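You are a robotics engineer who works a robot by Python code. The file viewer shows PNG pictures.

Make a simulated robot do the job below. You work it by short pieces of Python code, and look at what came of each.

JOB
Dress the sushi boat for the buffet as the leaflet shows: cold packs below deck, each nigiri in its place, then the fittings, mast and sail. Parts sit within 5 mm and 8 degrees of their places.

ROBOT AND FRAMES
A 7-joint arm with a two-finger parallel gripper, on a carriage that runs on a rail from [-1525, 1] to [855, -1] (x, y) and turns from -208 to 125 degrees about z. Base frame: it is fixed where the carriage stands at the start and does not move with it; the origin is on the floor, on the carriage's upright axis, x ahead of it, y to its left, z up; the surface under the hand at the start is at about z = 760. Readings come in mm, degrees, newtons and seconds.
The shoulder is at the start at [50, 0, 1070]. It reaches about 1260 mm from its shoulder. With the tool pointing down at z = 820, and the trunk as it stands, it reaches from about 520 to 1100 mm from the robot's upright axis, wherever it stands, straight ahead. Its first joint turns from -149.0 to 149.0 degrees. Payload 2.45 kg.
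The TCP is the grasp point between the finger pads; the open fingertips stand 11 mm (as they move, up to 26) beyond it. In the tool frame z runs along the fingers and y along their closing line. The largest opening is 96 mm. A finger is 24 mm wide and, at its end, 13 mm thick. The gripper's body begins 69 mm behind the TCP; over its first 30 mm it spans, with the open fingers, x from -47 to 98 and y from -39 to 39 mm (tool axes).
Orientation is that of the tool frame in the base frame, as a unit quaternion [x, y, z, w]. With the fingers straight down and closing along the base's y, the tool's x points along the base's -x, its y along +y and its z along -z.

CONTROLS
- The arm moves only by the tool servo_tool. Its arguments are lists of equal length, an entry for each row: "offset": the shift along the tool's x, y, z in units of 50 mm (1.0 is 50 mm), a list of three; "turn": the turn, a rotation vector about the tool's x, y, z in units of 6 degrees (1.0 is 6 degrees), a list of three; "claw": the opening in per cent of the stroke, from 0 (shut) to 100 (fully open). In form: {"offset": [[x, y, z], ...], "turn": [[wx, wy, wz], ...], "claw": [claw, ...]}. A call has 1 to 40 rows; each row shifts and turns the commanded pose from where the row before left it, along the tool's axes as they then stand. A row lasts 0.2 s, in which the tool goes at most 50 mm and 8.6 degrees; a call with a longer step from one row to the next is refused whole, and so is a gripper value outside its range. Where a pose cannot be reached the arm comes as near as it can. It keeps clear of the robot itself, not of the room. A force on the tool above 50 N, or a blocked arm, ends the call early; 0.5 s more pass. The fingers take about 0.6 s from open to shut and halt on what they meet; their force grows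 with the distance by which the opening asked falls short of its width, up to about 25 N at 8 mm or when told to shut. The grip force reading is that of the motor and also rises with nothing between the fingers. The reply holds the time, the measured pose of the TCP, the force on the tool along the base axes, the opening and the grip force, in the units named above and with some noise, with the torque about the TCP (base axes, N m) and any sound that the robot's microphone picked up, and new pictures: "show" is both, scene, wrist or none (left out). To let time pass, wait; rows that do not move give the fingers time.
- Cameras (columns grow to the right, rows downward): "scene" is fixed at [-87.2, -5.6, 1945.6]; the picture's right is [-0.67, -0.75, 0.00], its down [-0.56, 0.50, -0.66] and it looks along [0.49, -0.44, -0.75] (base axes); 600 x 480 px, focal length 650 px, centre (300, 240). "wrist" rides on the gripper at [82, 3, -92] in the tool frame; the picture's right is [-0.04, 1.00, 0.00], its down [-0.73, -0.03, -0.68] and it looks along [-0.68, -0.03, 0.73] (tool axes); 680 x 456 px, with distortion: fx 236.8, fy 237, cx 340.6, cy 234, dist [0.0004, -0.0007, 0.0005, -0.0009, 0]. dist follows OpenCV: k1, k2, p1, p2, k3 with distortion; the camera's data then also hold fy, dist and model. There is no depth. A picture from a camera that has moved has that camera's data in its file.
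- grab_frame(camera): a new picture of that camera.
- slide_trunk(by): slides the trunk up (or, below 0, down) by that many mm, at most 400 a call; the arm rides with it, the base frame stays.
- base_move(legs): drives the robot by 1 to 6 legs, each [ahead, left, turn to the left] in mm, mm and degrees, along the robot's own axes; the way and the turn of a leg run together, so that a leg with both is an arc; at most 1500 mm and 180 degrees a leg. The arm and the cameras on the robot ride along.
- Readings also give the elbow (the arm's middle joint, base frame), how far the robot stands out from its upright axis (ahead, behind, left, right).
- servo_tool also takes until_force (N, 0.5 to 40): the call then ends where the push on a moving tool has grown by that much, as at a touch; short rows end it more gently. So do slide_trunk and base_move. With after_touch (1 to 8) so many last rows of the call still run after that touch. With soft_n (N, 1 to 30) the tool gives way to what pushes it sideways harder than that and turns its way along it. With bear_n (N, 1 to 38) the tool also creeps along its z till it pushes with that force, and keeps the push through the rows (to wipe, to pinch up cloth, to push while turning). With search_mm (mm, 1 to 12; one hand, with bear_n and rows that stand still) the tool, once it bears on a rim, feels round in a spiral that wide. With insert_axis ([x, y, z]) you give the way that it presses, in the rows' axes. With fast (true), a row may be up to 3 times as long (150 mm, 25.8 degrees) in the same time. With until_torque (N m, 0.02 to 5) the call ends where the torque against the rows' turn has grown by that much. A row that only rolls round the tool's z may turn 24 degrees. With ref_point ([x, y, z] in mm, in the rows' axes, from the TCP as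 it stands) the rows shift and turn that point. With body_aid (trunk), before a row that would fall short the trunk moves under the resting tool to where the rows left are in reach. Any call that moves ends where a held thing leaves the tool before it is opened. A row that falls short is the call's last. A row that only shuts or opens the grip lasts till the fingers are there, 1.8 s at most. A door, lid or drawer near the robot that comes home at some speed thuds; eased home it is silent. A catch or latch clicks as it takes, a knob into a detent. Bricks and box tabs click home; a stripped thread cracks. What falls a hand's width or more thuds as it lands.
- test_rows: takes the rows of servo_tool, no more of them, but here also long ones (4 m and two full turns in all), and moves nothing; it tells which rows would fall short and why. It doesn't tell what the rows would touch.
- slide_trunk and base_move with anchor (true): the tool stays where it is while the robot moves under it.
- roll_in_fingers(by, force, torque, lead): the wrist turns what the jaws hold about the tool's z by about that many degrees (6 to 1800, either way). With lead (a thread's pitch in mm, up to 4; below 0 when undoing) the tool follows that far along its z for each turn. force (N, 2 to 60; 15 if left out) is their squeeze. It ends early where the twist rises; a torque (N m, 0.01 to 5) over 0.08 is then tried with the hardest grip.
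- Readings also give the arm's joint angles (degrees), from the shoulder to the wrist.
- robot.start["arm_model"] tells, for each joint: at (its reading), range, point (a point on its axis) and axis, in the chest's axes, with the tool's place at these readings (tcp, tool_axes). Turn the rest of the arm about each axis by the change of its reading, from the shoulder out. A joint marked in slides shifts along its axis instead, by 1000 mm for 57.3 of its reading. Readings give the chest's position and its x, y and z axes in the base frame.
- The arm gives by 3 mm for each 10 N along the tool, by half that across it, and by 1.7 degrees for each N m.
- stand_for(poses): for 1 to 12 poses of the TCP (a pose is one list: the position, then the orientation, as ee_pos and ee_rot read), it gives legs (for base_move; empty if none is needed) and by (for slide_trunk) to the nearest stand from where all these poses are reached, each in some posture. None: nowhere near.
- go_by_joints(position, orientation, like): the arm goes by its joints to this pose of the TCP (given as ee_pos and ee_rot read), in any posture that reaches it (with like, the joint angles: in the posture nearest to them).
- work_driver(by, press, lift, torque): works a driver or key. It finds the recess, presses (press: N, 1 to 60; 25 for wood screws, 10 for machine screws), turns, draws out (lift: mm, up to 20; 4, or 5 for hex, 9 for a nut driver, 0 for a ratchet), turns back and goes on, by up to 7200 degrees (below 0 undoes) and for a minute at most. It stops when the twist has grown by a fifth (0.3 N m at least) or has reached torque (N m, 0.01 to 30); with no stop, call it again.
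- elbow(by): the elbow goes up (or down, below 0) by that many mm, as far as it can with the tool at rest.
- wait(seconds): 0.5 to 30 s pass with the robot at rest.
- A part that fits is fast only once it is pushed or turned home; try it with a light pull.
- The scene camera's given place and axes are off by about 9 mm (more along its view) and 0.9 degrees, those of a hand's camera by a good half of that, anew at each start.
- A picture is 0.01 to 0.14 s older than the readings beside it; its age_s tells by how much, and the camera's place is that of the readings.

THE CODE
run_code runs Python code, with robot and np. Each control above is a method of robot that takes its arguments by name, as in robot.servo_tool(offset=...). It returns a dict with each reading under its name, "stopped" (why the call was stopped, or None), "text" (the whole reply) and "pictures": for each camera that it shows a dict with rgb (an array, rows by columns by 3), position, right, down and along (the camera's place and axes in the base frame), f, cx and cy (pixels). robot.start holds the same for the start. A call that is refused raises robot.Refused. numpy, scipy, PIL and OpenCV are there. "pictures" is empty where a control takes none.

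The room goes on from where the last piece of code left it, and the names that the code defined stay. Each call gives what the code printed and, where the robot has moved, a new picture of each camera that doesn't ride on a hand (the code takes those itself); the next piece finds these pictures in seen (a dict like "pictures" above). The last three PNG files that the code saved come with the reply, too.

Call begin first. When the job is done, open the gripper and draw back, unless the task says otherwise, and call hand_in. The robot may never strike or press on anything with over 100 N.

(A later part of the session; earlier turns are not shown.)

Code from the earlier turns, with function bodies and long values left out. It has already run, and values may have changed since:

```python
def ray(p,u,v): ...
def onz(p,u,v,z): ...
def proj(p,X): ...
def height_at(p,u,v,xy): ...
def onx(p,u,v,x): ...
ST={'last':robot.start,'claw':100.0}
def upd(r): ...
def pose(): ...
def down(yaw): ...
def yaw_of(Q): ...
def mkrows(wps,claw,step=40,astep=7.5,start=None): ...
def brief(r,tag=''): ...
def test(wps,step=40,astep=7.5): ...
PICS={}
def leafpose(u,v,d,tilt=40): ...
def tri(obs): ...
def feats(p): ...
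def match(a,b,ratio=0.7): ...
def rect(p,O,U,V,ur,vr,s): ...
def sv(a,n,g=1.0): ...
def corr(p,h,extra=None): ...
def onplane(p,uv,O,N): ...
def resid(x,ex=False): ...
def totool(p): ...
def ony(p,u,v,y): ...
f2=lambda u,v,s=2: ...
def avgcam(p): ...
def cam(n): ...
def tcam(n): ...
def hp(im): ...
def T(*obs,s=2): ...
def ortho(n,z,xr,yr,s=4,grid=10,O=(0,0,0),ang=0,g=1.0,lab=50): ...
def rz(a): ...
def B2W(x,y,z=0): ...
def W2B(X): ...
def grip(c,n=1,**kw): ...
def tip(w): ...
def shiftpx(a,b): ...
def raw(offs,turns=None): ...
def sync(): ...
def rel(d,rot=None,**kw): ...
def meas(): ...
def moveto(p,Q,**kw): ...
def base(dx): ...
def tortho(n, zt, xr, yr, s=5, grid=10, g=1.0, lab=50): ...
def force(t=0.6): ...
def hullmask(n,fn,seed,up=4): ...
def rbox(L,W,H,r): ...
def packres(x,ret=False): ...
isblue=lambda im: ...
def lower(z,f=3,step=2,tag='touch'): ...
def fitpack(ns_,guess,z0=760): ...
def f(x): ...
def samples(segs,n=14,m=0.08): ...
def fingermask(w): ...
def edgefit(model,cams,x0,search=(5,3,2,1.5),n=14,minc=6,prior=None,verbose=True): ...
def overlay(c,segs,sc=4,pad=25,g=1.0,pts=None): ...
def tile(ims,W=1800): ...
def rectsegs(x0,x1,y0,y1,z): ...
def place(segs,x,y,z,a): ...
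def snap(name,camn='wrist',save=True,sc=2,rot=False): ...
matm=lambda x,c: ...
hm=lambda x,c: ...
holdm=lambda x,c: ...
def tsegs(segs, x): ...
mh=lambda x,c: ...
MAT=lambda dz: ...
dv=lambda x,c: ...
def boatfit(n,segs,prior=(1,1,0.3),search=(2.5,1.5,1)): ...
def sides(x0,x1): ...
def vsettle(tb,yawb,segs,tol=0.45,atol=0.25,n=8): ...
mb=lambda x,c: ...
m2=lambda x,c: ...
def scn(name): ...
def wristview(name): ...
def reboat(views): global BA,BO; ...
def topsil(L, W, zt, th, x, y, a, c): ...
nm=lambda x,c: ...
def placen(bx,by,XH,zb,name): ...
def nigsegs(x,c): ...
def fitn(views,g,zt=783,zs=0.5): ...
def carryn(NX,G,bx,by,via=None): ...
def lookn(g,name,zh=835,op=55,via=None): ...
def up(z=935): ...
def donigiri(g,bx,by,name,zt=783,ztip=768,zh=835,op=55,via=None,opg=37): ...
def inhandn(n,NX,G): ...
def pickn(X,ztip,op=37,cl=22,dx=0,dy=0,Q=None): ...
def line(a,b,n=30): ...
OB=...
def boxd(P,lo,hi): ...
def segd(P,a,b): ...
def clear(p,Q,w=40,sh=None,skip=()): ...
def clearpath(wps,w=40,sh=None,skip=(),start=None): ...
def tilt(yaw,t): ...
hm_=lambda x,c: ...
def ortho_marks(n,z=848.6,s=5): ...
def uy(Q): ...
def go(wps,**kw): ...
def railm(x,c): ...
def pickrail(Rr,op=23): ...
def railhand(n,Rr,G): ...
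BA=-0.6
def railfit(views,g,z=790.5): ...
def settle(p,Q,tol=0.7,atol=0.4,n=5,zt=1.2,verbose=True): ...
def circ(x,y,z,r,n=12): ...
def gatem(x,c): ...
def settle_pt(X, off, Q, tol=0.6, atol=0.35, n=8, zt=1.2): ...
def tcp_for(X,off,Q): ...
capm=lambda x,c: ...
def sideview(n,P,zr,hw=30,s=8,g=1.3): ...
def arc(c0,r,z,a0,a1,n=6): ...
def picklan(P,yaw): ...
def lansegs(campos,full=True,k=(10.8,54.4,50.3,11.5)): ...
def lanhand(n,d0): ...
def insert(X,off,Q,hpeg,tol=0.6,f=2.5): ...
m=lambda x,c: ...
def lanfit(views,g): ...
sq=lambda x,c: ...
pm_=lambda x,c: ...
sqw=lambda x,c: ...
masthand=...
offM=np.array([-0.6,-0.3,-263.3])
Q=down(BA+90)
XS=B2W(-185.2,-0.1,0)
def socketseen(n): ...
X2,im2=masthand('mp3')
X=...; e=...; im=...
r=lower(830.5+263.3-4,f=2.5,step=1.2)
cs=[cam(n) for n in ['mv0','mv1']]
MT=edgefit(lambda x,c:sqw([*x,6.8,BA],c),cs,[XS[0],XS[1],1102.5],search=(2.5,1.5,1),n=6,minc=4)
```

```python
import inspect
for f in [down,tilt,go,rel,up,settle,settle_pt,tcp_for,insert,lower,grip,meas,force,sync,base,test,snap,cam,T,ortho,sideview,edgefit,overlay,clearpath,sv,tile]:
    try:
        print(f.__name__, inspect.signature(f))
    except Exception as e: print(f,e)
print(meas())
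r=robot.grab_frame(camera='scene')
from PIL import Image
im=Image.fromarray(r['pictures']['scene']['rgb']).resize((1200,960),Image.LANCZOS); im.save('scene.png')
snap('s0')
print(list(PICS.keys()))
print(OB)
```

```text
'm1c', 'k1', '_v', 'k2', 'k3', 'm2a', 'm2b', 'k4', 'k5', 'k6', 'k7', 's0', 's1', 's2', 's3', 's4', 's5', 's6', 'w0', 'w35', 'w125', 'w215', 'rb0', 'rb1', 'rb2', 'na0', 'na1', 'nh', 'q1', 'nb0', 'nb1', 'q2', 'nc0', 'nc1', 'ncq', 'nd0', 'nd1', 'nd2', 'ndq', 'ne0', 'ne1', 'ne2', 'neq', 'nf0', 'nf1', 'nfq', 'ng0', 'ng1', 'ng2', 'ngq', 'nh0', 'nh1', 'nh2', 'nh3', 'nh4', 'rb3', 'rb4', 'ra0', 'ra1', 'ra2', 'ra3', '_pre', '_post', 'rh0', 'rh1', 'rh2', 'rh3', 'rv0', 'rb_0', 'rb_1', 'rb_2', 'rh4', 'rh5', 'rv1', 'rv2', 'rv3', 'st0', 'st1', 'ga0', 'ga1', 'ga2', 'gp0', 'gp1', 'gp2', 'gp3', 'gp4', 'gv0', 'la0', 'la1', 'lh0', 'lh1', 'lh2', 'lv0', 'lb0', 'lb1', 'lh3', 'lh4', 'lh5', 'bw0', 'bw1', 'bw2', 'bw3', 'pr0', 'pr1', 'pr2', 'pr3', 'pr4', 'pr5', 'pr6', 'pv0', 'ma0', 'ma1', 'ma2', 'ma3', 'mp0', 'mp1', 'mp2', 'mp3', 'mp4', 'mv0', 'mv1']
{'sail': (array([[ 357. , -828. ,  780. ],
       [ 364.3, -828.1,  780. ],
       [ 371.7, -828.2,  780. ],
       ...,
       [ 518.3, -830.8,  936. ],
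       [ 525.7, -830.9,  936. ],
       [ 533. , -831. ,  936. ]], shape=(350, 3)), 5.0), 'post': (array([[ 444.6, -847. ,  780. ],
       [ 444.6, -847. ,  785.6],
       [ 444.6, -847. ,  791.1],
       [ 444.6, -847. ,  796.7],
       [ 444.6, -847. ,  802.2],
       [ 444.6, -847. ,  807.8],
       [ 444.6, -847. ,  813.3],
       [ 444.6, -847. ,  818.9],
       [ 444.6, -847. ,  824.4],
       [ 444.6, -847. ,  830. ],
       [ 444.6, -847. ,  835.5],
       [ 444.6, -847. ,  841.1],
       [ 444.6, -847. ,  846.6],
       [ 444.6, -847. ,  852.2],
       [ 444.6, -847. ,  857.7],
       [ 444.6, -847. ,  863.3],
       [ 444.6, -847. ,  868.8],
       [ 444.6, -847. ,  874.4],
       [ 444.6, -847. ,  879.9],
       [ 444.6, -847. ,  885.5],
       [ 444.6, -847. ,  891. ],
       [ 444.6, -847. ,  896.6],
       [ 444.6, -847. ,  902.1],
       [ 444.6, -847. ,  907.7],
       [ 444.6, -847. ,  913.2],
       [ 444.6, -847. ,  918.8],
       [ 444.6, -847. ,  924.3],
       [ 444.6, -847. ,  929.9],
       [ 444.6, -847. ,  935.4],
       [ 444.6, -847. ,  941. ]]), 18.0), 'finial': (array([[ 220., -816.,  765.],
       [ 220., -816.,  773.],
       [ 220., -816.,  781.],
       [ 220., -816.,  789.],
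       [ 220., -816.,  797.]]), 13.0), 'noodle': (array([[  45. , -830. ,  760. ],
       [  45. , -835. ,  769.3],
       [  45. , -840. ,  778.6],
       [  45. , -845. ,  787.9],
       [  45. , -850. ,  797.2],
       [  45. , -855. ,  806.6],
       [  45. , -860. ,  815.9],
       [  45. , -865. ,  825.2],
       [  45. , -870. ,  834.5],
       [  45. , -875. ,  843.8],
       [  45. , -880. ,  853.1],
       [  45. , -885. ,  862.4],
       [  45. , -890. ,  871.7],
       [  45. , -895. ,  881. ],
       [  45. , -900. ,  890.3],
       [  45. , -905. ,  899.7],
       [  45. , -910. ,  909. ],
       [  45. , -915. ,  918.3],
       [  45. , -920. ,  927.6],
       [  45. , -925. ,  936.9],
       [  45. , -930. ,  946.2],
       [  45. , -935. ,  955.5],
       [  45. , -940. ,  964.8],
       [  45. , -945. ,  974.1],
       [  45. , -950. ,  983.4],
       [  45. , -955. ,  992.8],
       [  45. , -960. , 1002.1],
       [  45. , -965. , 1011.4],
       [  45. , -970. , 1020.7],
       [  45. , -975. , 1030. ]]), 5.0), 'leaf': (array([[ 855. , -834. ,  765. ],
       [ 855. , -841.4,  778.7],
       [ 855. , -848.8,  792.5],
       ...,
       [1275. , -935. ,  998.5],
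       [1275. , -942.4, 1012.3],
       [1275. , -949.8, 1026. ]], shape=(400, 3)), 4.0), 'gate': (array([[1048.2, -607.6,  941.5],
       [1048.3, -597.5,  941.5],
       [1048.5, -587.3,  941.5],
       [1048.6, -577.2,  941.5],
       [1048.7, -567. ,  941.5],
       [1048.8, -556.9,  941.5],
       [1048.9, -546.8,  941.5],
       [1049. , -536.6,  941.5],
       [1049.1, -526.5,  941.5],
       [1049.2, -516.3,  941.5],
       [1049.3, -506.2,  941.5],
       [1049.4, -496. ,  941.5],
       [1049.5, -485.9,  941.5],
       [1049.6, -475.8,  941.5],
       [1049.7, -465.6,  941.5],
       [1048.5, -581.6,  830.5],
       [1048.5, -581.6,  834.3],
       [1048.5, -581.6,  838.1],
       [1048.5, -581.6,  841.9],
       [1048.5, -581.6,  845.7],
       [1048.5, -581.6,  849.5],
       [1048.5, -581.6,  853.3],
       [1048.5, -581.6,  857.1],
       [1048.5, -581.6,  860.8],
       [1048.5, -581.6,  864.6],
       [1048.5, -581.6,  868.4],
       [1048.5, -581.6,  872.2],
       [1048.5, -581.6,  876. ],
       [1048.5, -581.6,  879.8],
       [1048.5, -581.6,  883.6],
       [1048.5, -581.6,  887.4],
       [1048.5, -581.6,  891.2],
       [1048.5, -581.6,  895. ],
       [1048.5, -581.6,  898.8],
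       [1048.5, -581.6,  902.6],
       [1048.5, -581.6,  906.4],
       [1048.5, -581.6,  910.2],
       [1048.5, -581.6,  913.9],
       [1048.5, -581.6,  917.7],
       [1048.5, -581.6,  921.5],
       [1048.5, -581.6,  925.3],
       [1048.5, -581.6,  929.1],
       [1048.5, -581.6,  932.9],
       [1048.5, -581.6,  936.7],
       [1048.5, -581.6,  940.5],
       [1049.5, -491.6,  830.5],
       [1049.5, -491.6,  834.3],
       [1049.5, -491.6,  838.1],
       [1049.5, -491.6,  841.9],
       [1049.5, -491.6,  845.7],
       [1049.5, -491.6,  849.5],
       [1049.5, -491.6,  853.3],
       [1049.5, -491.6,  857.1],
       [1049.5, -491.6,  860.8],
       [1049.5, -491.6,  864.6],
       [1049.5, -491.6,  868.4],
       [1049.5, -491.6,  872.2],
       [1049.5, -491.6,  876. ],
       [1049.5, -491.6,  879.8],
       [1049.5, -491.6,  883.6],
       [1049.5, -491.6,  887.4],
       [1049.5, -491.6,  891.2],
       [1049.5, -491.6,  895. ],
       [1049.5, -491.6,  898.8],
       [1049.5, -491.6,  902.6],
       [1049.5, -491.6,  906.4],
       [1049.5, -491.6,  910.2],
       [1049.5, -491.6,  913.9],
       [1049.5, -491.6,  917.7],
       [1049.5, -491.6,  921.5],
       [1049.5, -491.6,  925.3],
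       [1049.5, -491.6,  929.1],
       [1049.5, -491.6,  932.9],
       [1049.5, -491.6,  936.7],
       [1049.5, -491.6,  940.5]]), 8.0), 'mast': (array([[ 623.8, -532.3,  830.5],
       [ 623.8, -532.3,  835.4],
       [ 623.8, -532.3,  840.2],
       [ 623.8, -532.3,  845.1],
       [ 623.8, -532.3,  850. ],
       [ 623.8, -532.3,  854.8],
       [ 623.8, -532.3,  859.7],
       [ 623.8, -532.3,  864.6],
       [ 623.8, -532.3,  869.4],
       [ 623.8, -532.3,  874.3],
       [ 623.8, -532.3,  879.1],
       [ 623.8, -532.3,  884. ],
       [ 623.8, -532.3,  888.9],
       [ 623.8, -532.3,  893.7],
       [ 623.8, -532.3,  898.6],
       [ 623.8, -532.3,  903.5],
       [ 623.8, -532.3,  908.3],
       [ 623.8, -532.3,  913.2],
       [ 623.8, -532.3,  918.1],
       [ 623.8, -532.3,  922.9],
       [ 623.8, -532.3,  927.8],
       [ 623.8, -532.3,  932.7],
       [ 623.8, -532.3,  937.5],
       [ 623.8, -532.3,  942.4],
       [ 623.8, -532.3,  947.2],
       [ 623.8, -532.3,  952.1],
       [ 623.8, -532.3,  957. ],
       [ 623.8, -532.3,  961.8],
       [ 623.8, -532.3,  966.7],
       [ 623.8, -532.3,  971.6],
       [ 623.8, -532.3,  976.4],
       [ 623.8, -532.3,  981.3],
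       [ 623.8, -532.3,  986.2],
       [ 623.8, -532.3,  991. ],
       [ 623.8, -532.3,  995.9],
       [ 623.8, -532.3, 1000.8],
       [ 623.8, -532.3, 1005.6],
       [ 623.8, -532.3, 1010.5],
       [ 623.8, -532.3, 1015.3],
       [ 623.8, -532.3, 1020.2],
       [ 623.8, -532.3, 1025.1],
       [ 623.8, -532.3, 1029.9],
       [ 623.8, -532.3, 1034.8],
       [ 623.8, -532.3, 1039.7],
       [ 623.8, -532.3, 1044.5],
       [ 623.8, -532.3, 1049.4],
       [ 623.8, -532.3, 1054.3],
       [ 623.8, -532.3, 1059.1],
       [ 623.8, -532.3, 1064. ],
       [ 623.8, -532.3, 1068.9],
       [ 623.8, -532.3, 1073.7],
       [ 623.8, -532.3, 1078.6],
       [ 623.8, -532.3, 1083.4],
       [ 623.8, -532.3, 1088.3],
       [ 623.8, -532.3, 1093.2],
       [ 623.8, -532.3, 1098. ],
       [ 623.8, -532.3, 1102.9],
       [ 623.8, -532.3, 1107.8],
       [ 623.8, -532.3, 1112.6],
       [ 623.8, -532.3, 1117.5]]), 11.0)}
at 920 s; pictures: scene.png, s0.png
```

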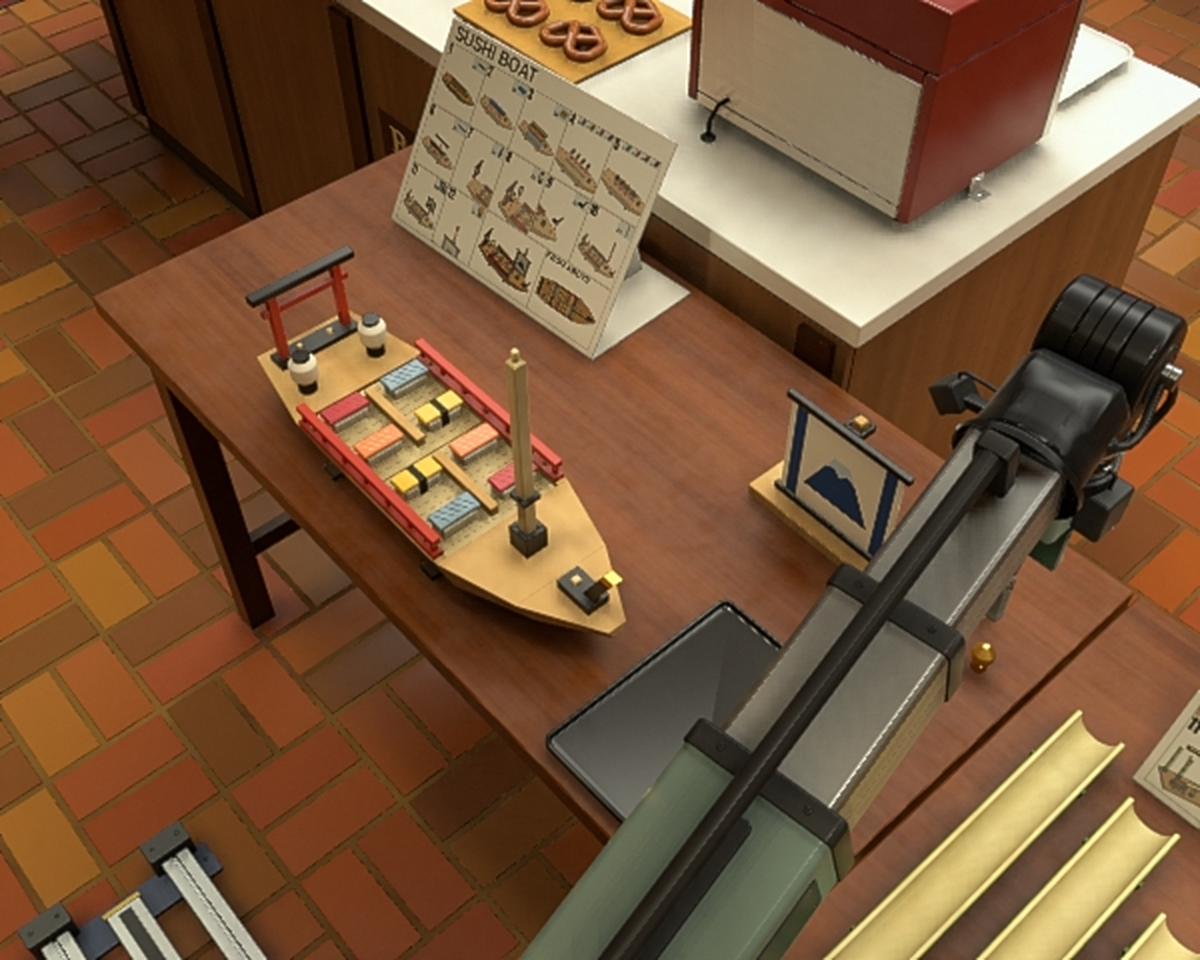

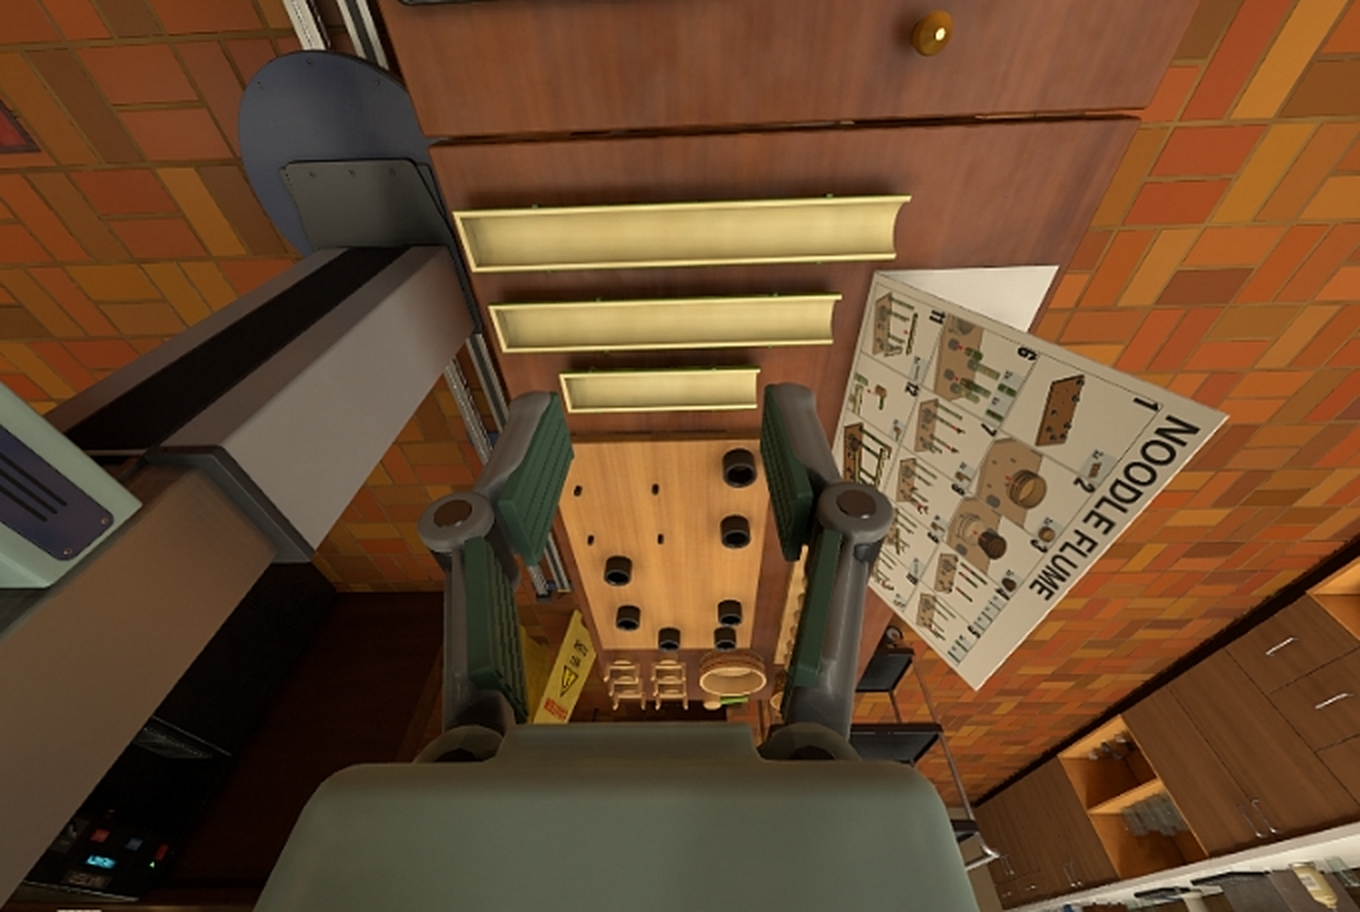

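```python
print(meas())
print(ST.keys())
r=robot.wait(seconds=0.5); print(r['text'])
```

```text
<lambda> (x, c)
(array([ 141. , -620.7, 1181.9]), Rotation.from_matrix(array([[ 1.,  0.,  0.],
                            [ 0., -1.,  0.],
                            [ 0., -0., -1.]])))
dict_keys(['last', 'claw', 'cmd'])
time: 920.1
ee_pos: [140.5, -620.3, 1182.1]
ee_rot: [1.0, 0.004, 0.0, 0.0]
force: [0.5, -0.1, -0.1]
mean force: [-0.18, 0.01, 0.28]
moment: [-0.02, -0.02, 0.0]
grip_width: 58.0
gripper_force: 0.0
joint angles: [82.0, 107.6, 5.6, 5.6, 0.0, -107.6, 97.0]
elbow: [126.4, -526.6, 1369.5]
trunk travel left (down, up): [-706.0, 4.0]
robot x, y, heading: [7.1, 2.3, -0.8]
stands out: [1056.0, 1746.0, 261.0, 669.0]
chest position: [10.9, -0.3, 1201.1]
chest axes: [[1.0, -0.0095, 0.0], [0.0095, 1.0, 0.0], [0.0, 0.0, 1.0]]
at 920 s; pictures: scene
```

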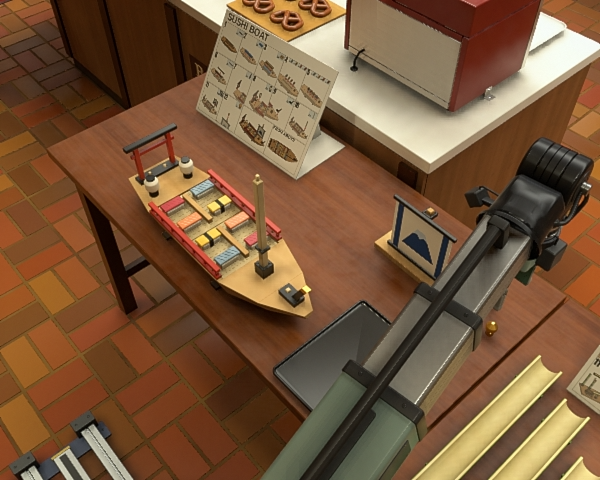

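```python
wps=[([440,-838,1100],down(0)),([440,-838,1010],down(0))]
print(test(wps))
r=go(wps,claw=85)
snap('sa0')
wps=[([444,-880,1020],down(-90))]
print(test(wps))
r=go(wps,claw=85)
snap('sa1')
```

```text
every row is in reach
 t 923.2 pos [ 439.5 -839.8 1008.9] yaw -0.1 z [   0.   -0. -100.] F [-0.2, -0.8, -0.1] w 81.9 gf 0.2 J [65.1, 91.6, 13.2, 13.2, 0.0, -91.5, 114.4] stop None []
would fall short: row 9, 10, 11, 12 (row 9: joint 7 at its end (1 is at the shoulder); short by 4.0 mm and 9.0 degrees; another posture of the arm reaches the last pose; with body_aid the robot looks for a place from which the rows are in reach)
  !! off by [-2.9 11.9 -3. ]
 t 925.4 pos [ 441.1 -868.1 1017. ] yaw -59.0 z [  -0.3    0.2 -100. ] F [0.4, -0.9, -0.1] w 81.9 gf 0.1 J [65.7, 91.9, 14.0, 14.0, 0.0, -92.0, 172.8] stop None []
OUT OF REACH ['out of reach, approached as far as the arm can: row 9 (row 9: joint 7 at its end (1 is at the shoulder); short by 3.0 mm and 9.0 degrees)']
at 925 s; pictures: scene, sa0.png, sa1.png
```

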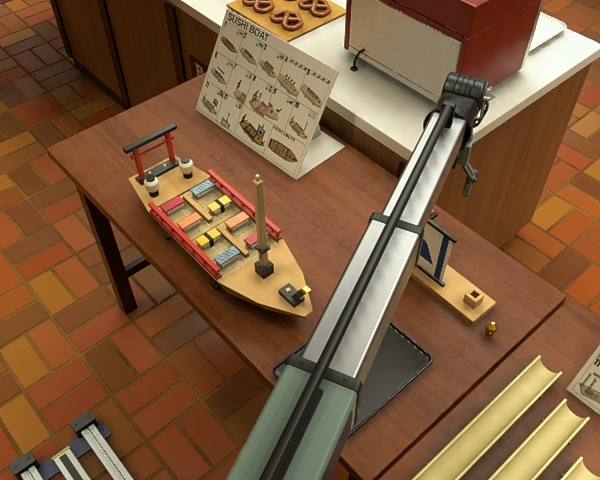

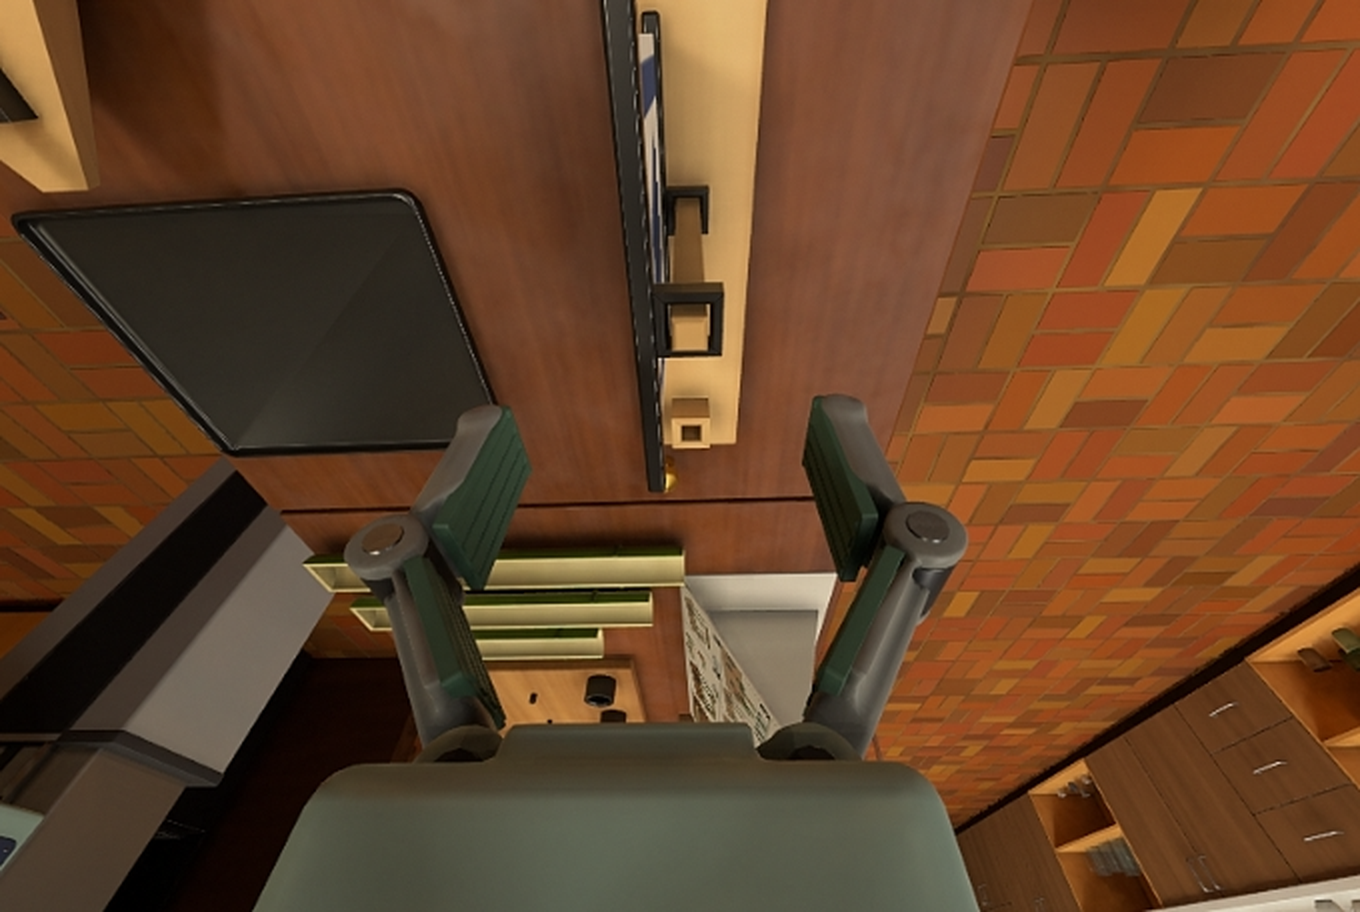

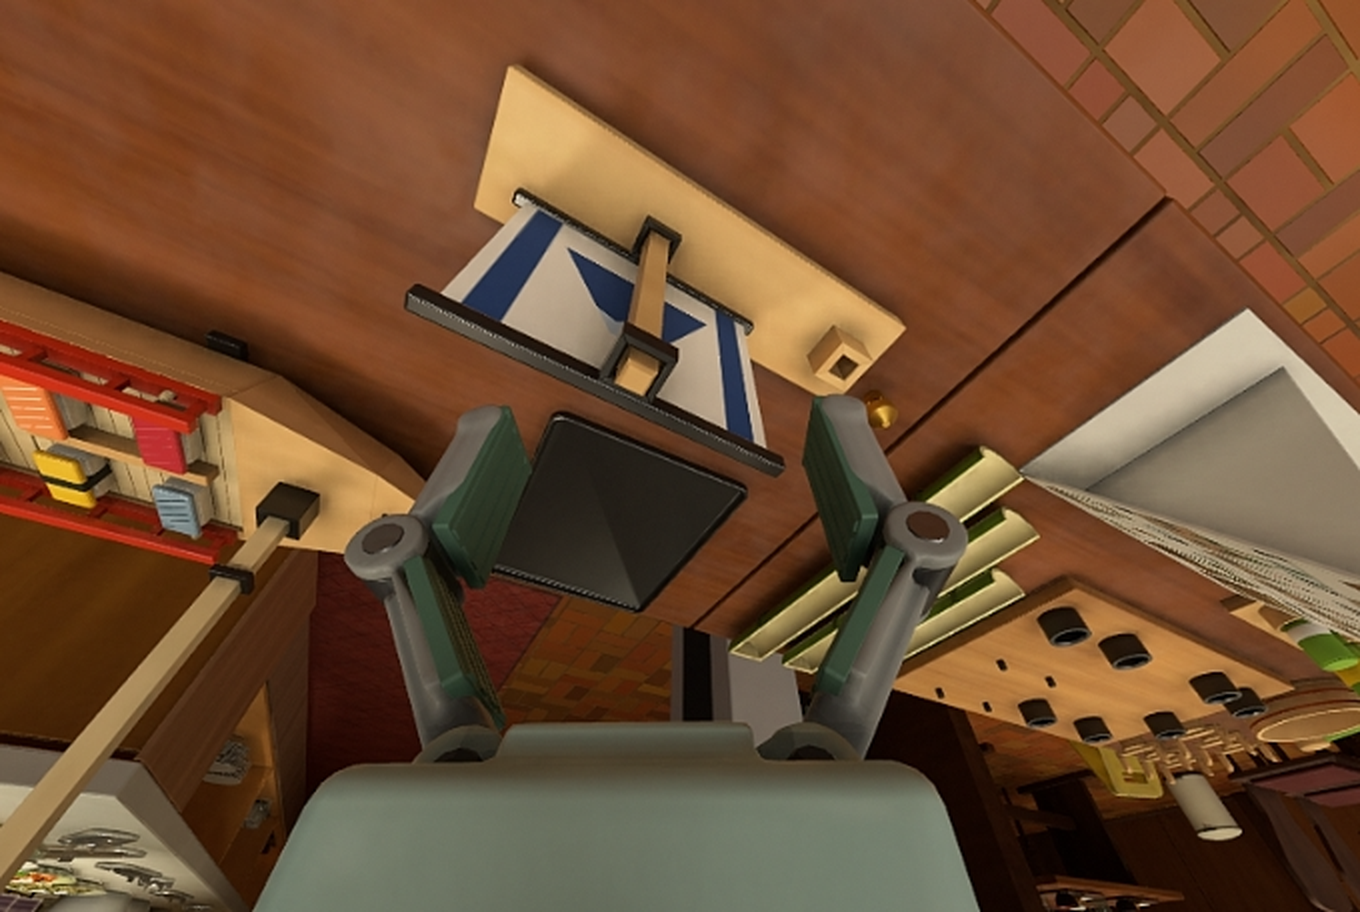

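```python
sync()
def gos(wps,**kw):
    t=test(wps)
    if 'every row is in reach' not in str(t):
        print('NOT MOVED',t); return None
    return go(wps,**kw)
gos([([425,-840,985],down(0))],claw=85); snap('sa2')
gos([([440,-850,990],down(60))],claw=85); snap('sa3')
gos([([395,-845,985],down(0))],claw=85); snap('sa4')
```

```text
t 927.5 pos [ 424.3 -840.1  984.3] yaw 0.2 z [   0.6   -0.2 -100. ] F [-0.1, 0.3, 0.7] w 81.9 gf 0.1 J [66.0, 90.0, 13.0, 13.0, 0.2, -89.9, 113.1] stop None []
 t 929.6 pos [ 439.3 -850.7  988.3] yaw 60.3 z [   0.3    0.2 -100. ] F [0.6, -0.4, -0.4] w 81.9 gf 0.1 J [65.4, 90.3, 13.5, 13.5, 0.3, -90.4, 53.9] stop None []
 t 931.9 pos [ 395.6 -845.   984.1] yaw 0.2 z [   0.8    0.  -100. ] F [0.6, -0.1, 0.1] w 81.9 gf 0.0 J [67.8, 90.0, 12.8, 12.8, 0.3, -89.8, 111.4] stop None []
at 932 s; pictures: scene, sa2.png, sa3.png, sa4.png
```

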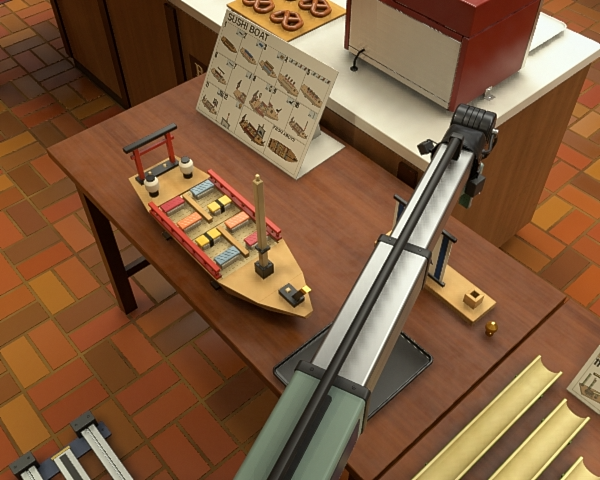

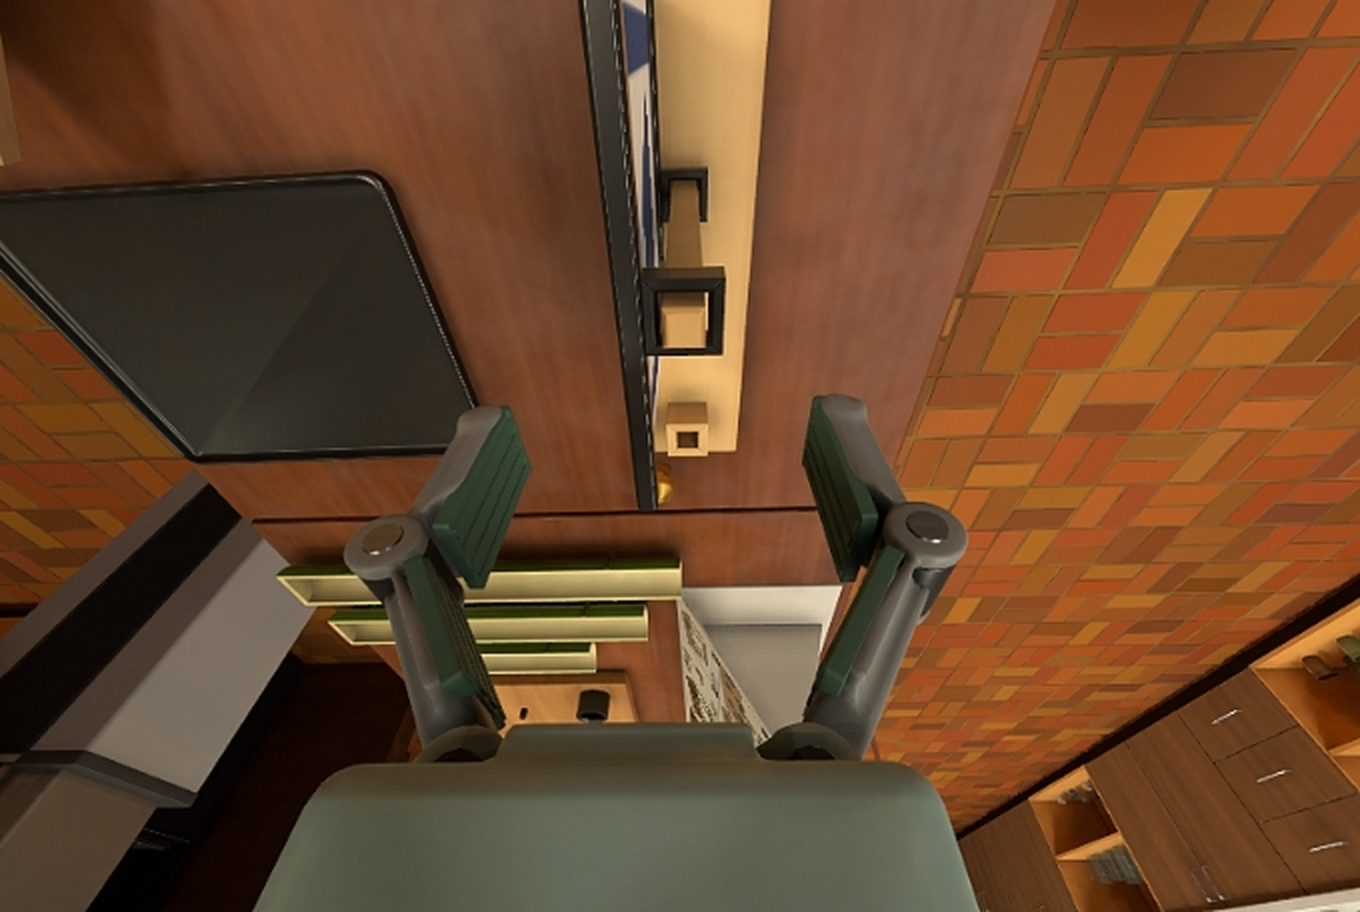

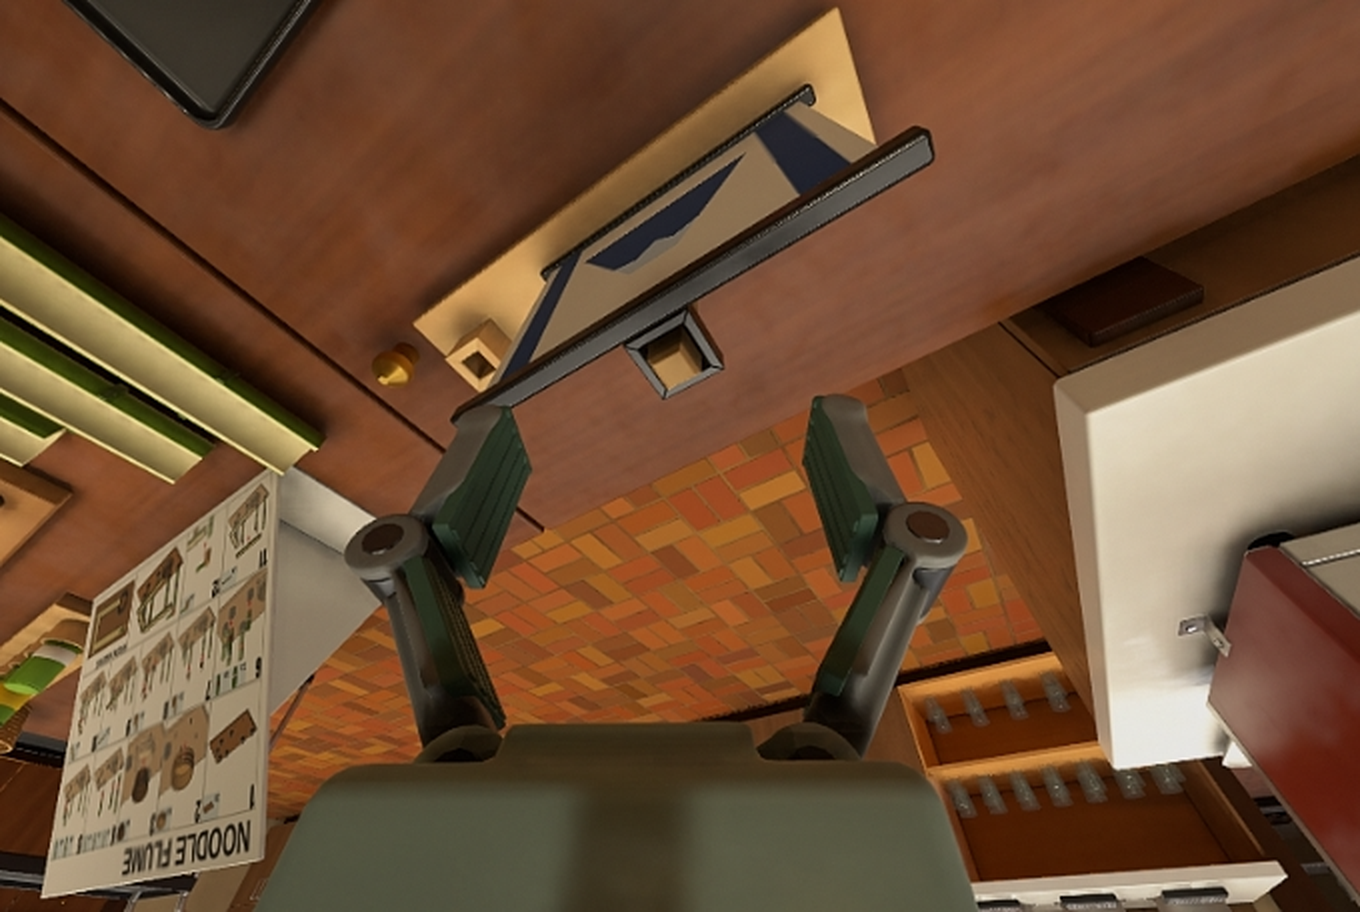

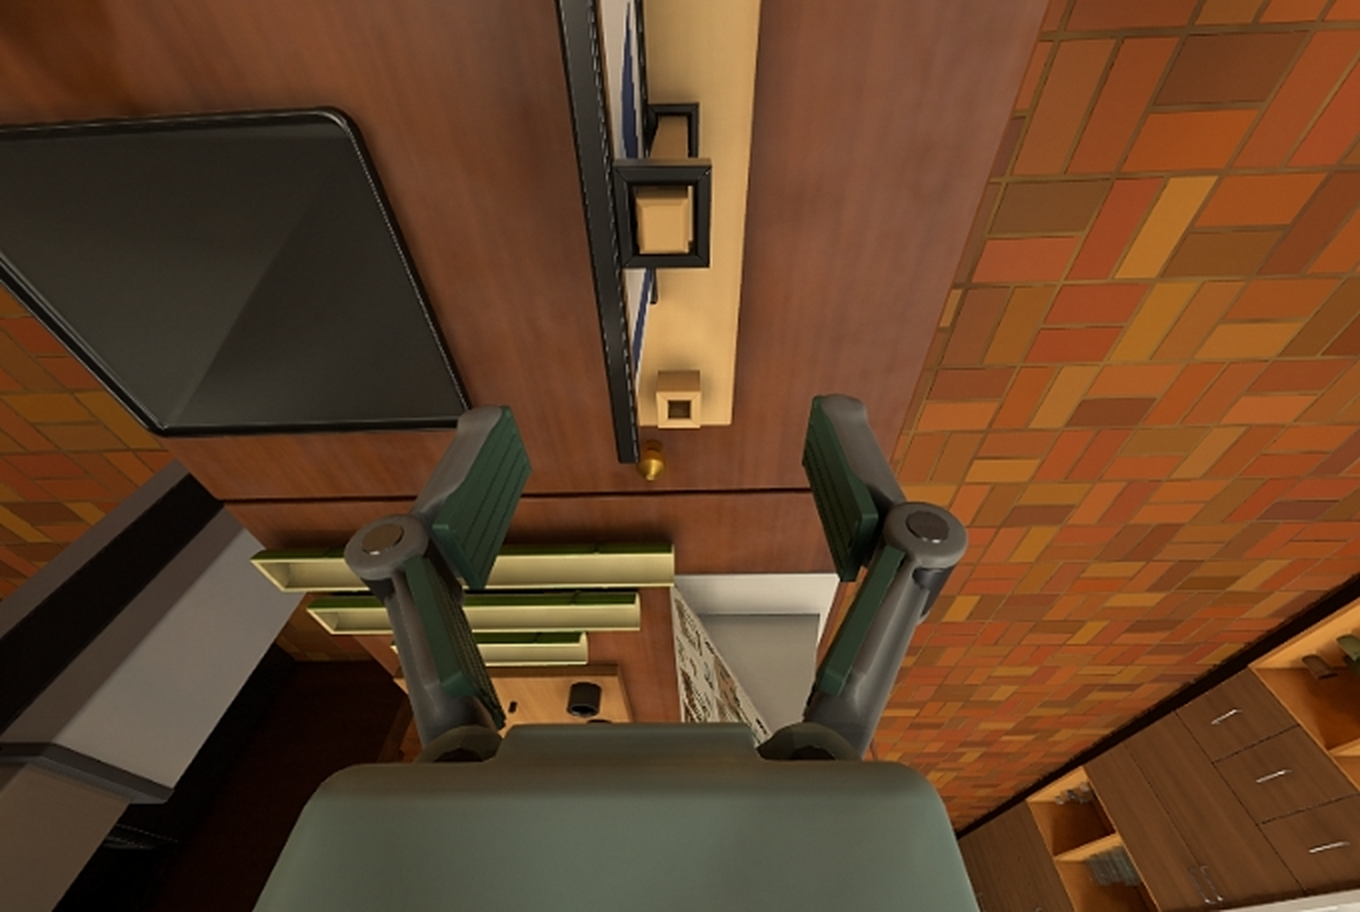

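```python
def crop(n,u,v,h=70,sc=6,g=1.6,grid=20):
    # u,v in 2x coords
    a=PICS[n]['rgb']
    x0=int(u/2-h/2); y0=int(v/2-h/2)
    x0=max(0,x0); y0=max(0,y0)
    c=a[y0:y0+h,x0:x0+h].astype(float)
    c=(255*(c/255)**(1/g)).astype(np.uint8)
    import cv2
    c=cv2.resize(c,None,fx=sc,fy=sc,interpolation=cv2.INTER_CUBIC)
    for U in range((2*x0//grid+1)*grid,2*(x0+h),grid):
        X=int((U/2-x0)*sc); cv2.line(c,(X,0),(X,8),(0,255,255),1); cv2.putText(c,str(U),(X-12,20),0,0.35,(0,255,255),1)
    for V in range((2*y0//grid+1)*grid,2*(y0+h),grid):
        Y=int((V/2-y0)*sc); cv2.line(c,(0,Y),(8,Y),(0,255,255),1); cv2.putText(c,str(V),(10,Y+4),0,0.35,(0,255,255),1)
    cv2.putText(c,n,(5,c.shape[0]-8),0,0.5,(255,255,0),1)
    return c
ims=[crop('sa0',685,320,sc=8),crop('sa1',640,365,sc=8),crop('sa2',680,312,sc=8),crop('sa3',672,350,sc=8),crop('sa4',655,212,sc=8),crop('sa1',657,240,sc=8)]
sv(tile(ims,W=1700),'rings.png')
```

```text
at 932 s; pictures: rings.png.png
```

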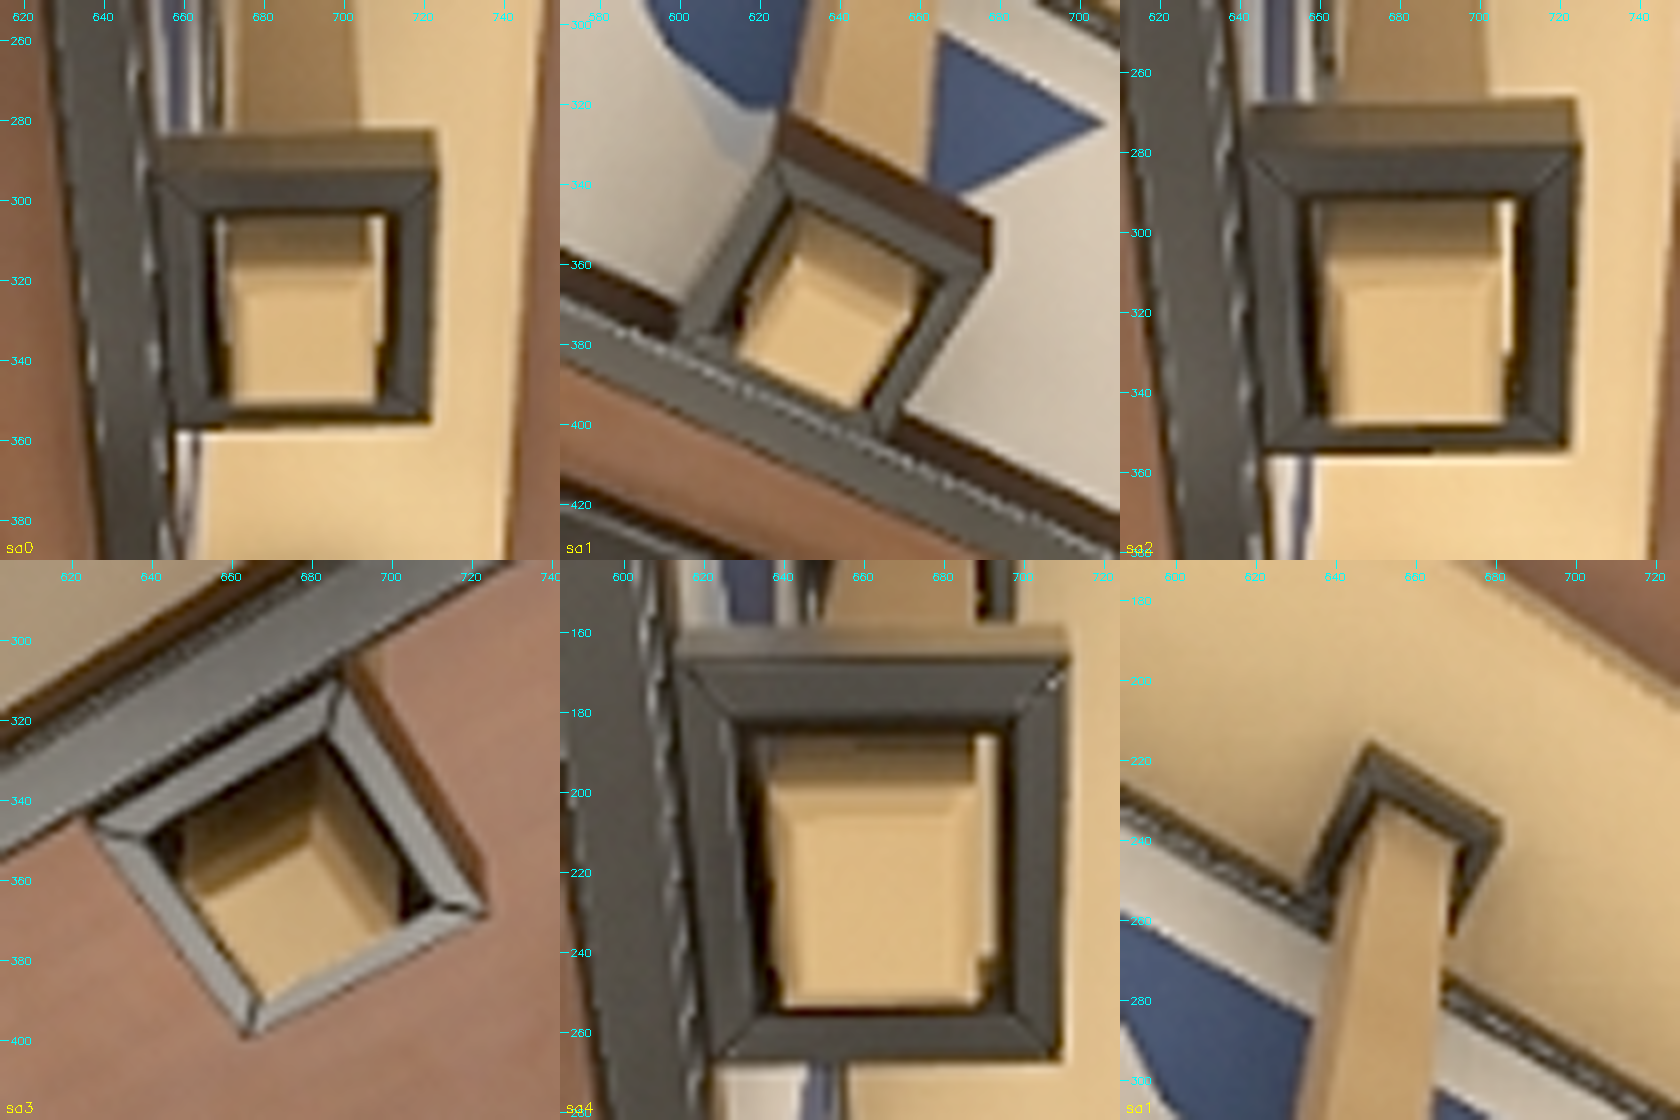

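```python
print('top ring +x-y',T(('sa0',723.5,293),('sa2',725.5,278.5),('sa4',712,166),('sa1',625,333),('sa3',724.5,368)))
print('top ring -x-y',T(('sa0',722,355.5),('sa2',722.5,354.5),('sa4',710,267),('sa1',678.5,359.5),('sa3',663.5,400)))
print('top ring -x+y',T(('sa0',657.5,357.5),('sa2',646,356),('sa4',621.5,268),('sa3',623,346)))
print('top ring +x+y',T(('sa0',653,294),('sa2',640.5,280),('sa4',612.5,166),('sa3',688,308)))
print('ring bottom +x-y',T(('sa0',722.5,282.5),('sa2',724,266.5),('sa4',710,158),('sa1',625.5,321.5)))
print('inner -x-y', T(('sa4',698,254),('sa3',666,388)))
print('post top +x-y', T(('sa0',704,321),('sa2',702,312.5),('sa4',683,205.5),('sa1',634,359),))
ims=[crop('sa0',685,210,sc=8),crop('sa2',683,192,sc=8),crop('sa4',672,125,sc=8),crop('sa1',425,300,sc=8),crop('sa1',765,455,sc=8),crop('sa3',905,150,sc=8),crop('sa1',530,205,sc=8),crop('sa3',800,100,sc=8),crop('sa2',648,490,sc=8)]
sv(tile(ims,W=1700),'rings')
```

```text
top ring +x-y (array([ 456.3, -859.8,  937.7]), [1.13, 1.55, 0.77, 1.21, 0.67])
top ring -x-y (array([ 431.9, -859.5,  937.8]), [1.19, 1.42, 0.71, 0.26, 0.98])
top ring -x+y (array([ 432.7, -834.5,  938.6]), [1.08, 1.32, 0.5, 0.96])
top ring +x+y (array([ 457.3, -835. ,  938.2]), [0.97, 1.41, 0.69, 0.72])
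ring bottom +x-y (array([ 456.5, -859.7,  928. ]), [0.99, 0.97, 0.73, 0.7])
inner -x-y (array([ 435. , -856.3,  937.9]), [0.3, 0.22])
post top +x-y (array([ 448.1, -852.5,  940.5]), [0.79, 0.96, 0.15, 0.1])
at 932 s; pictures: rings.png
```

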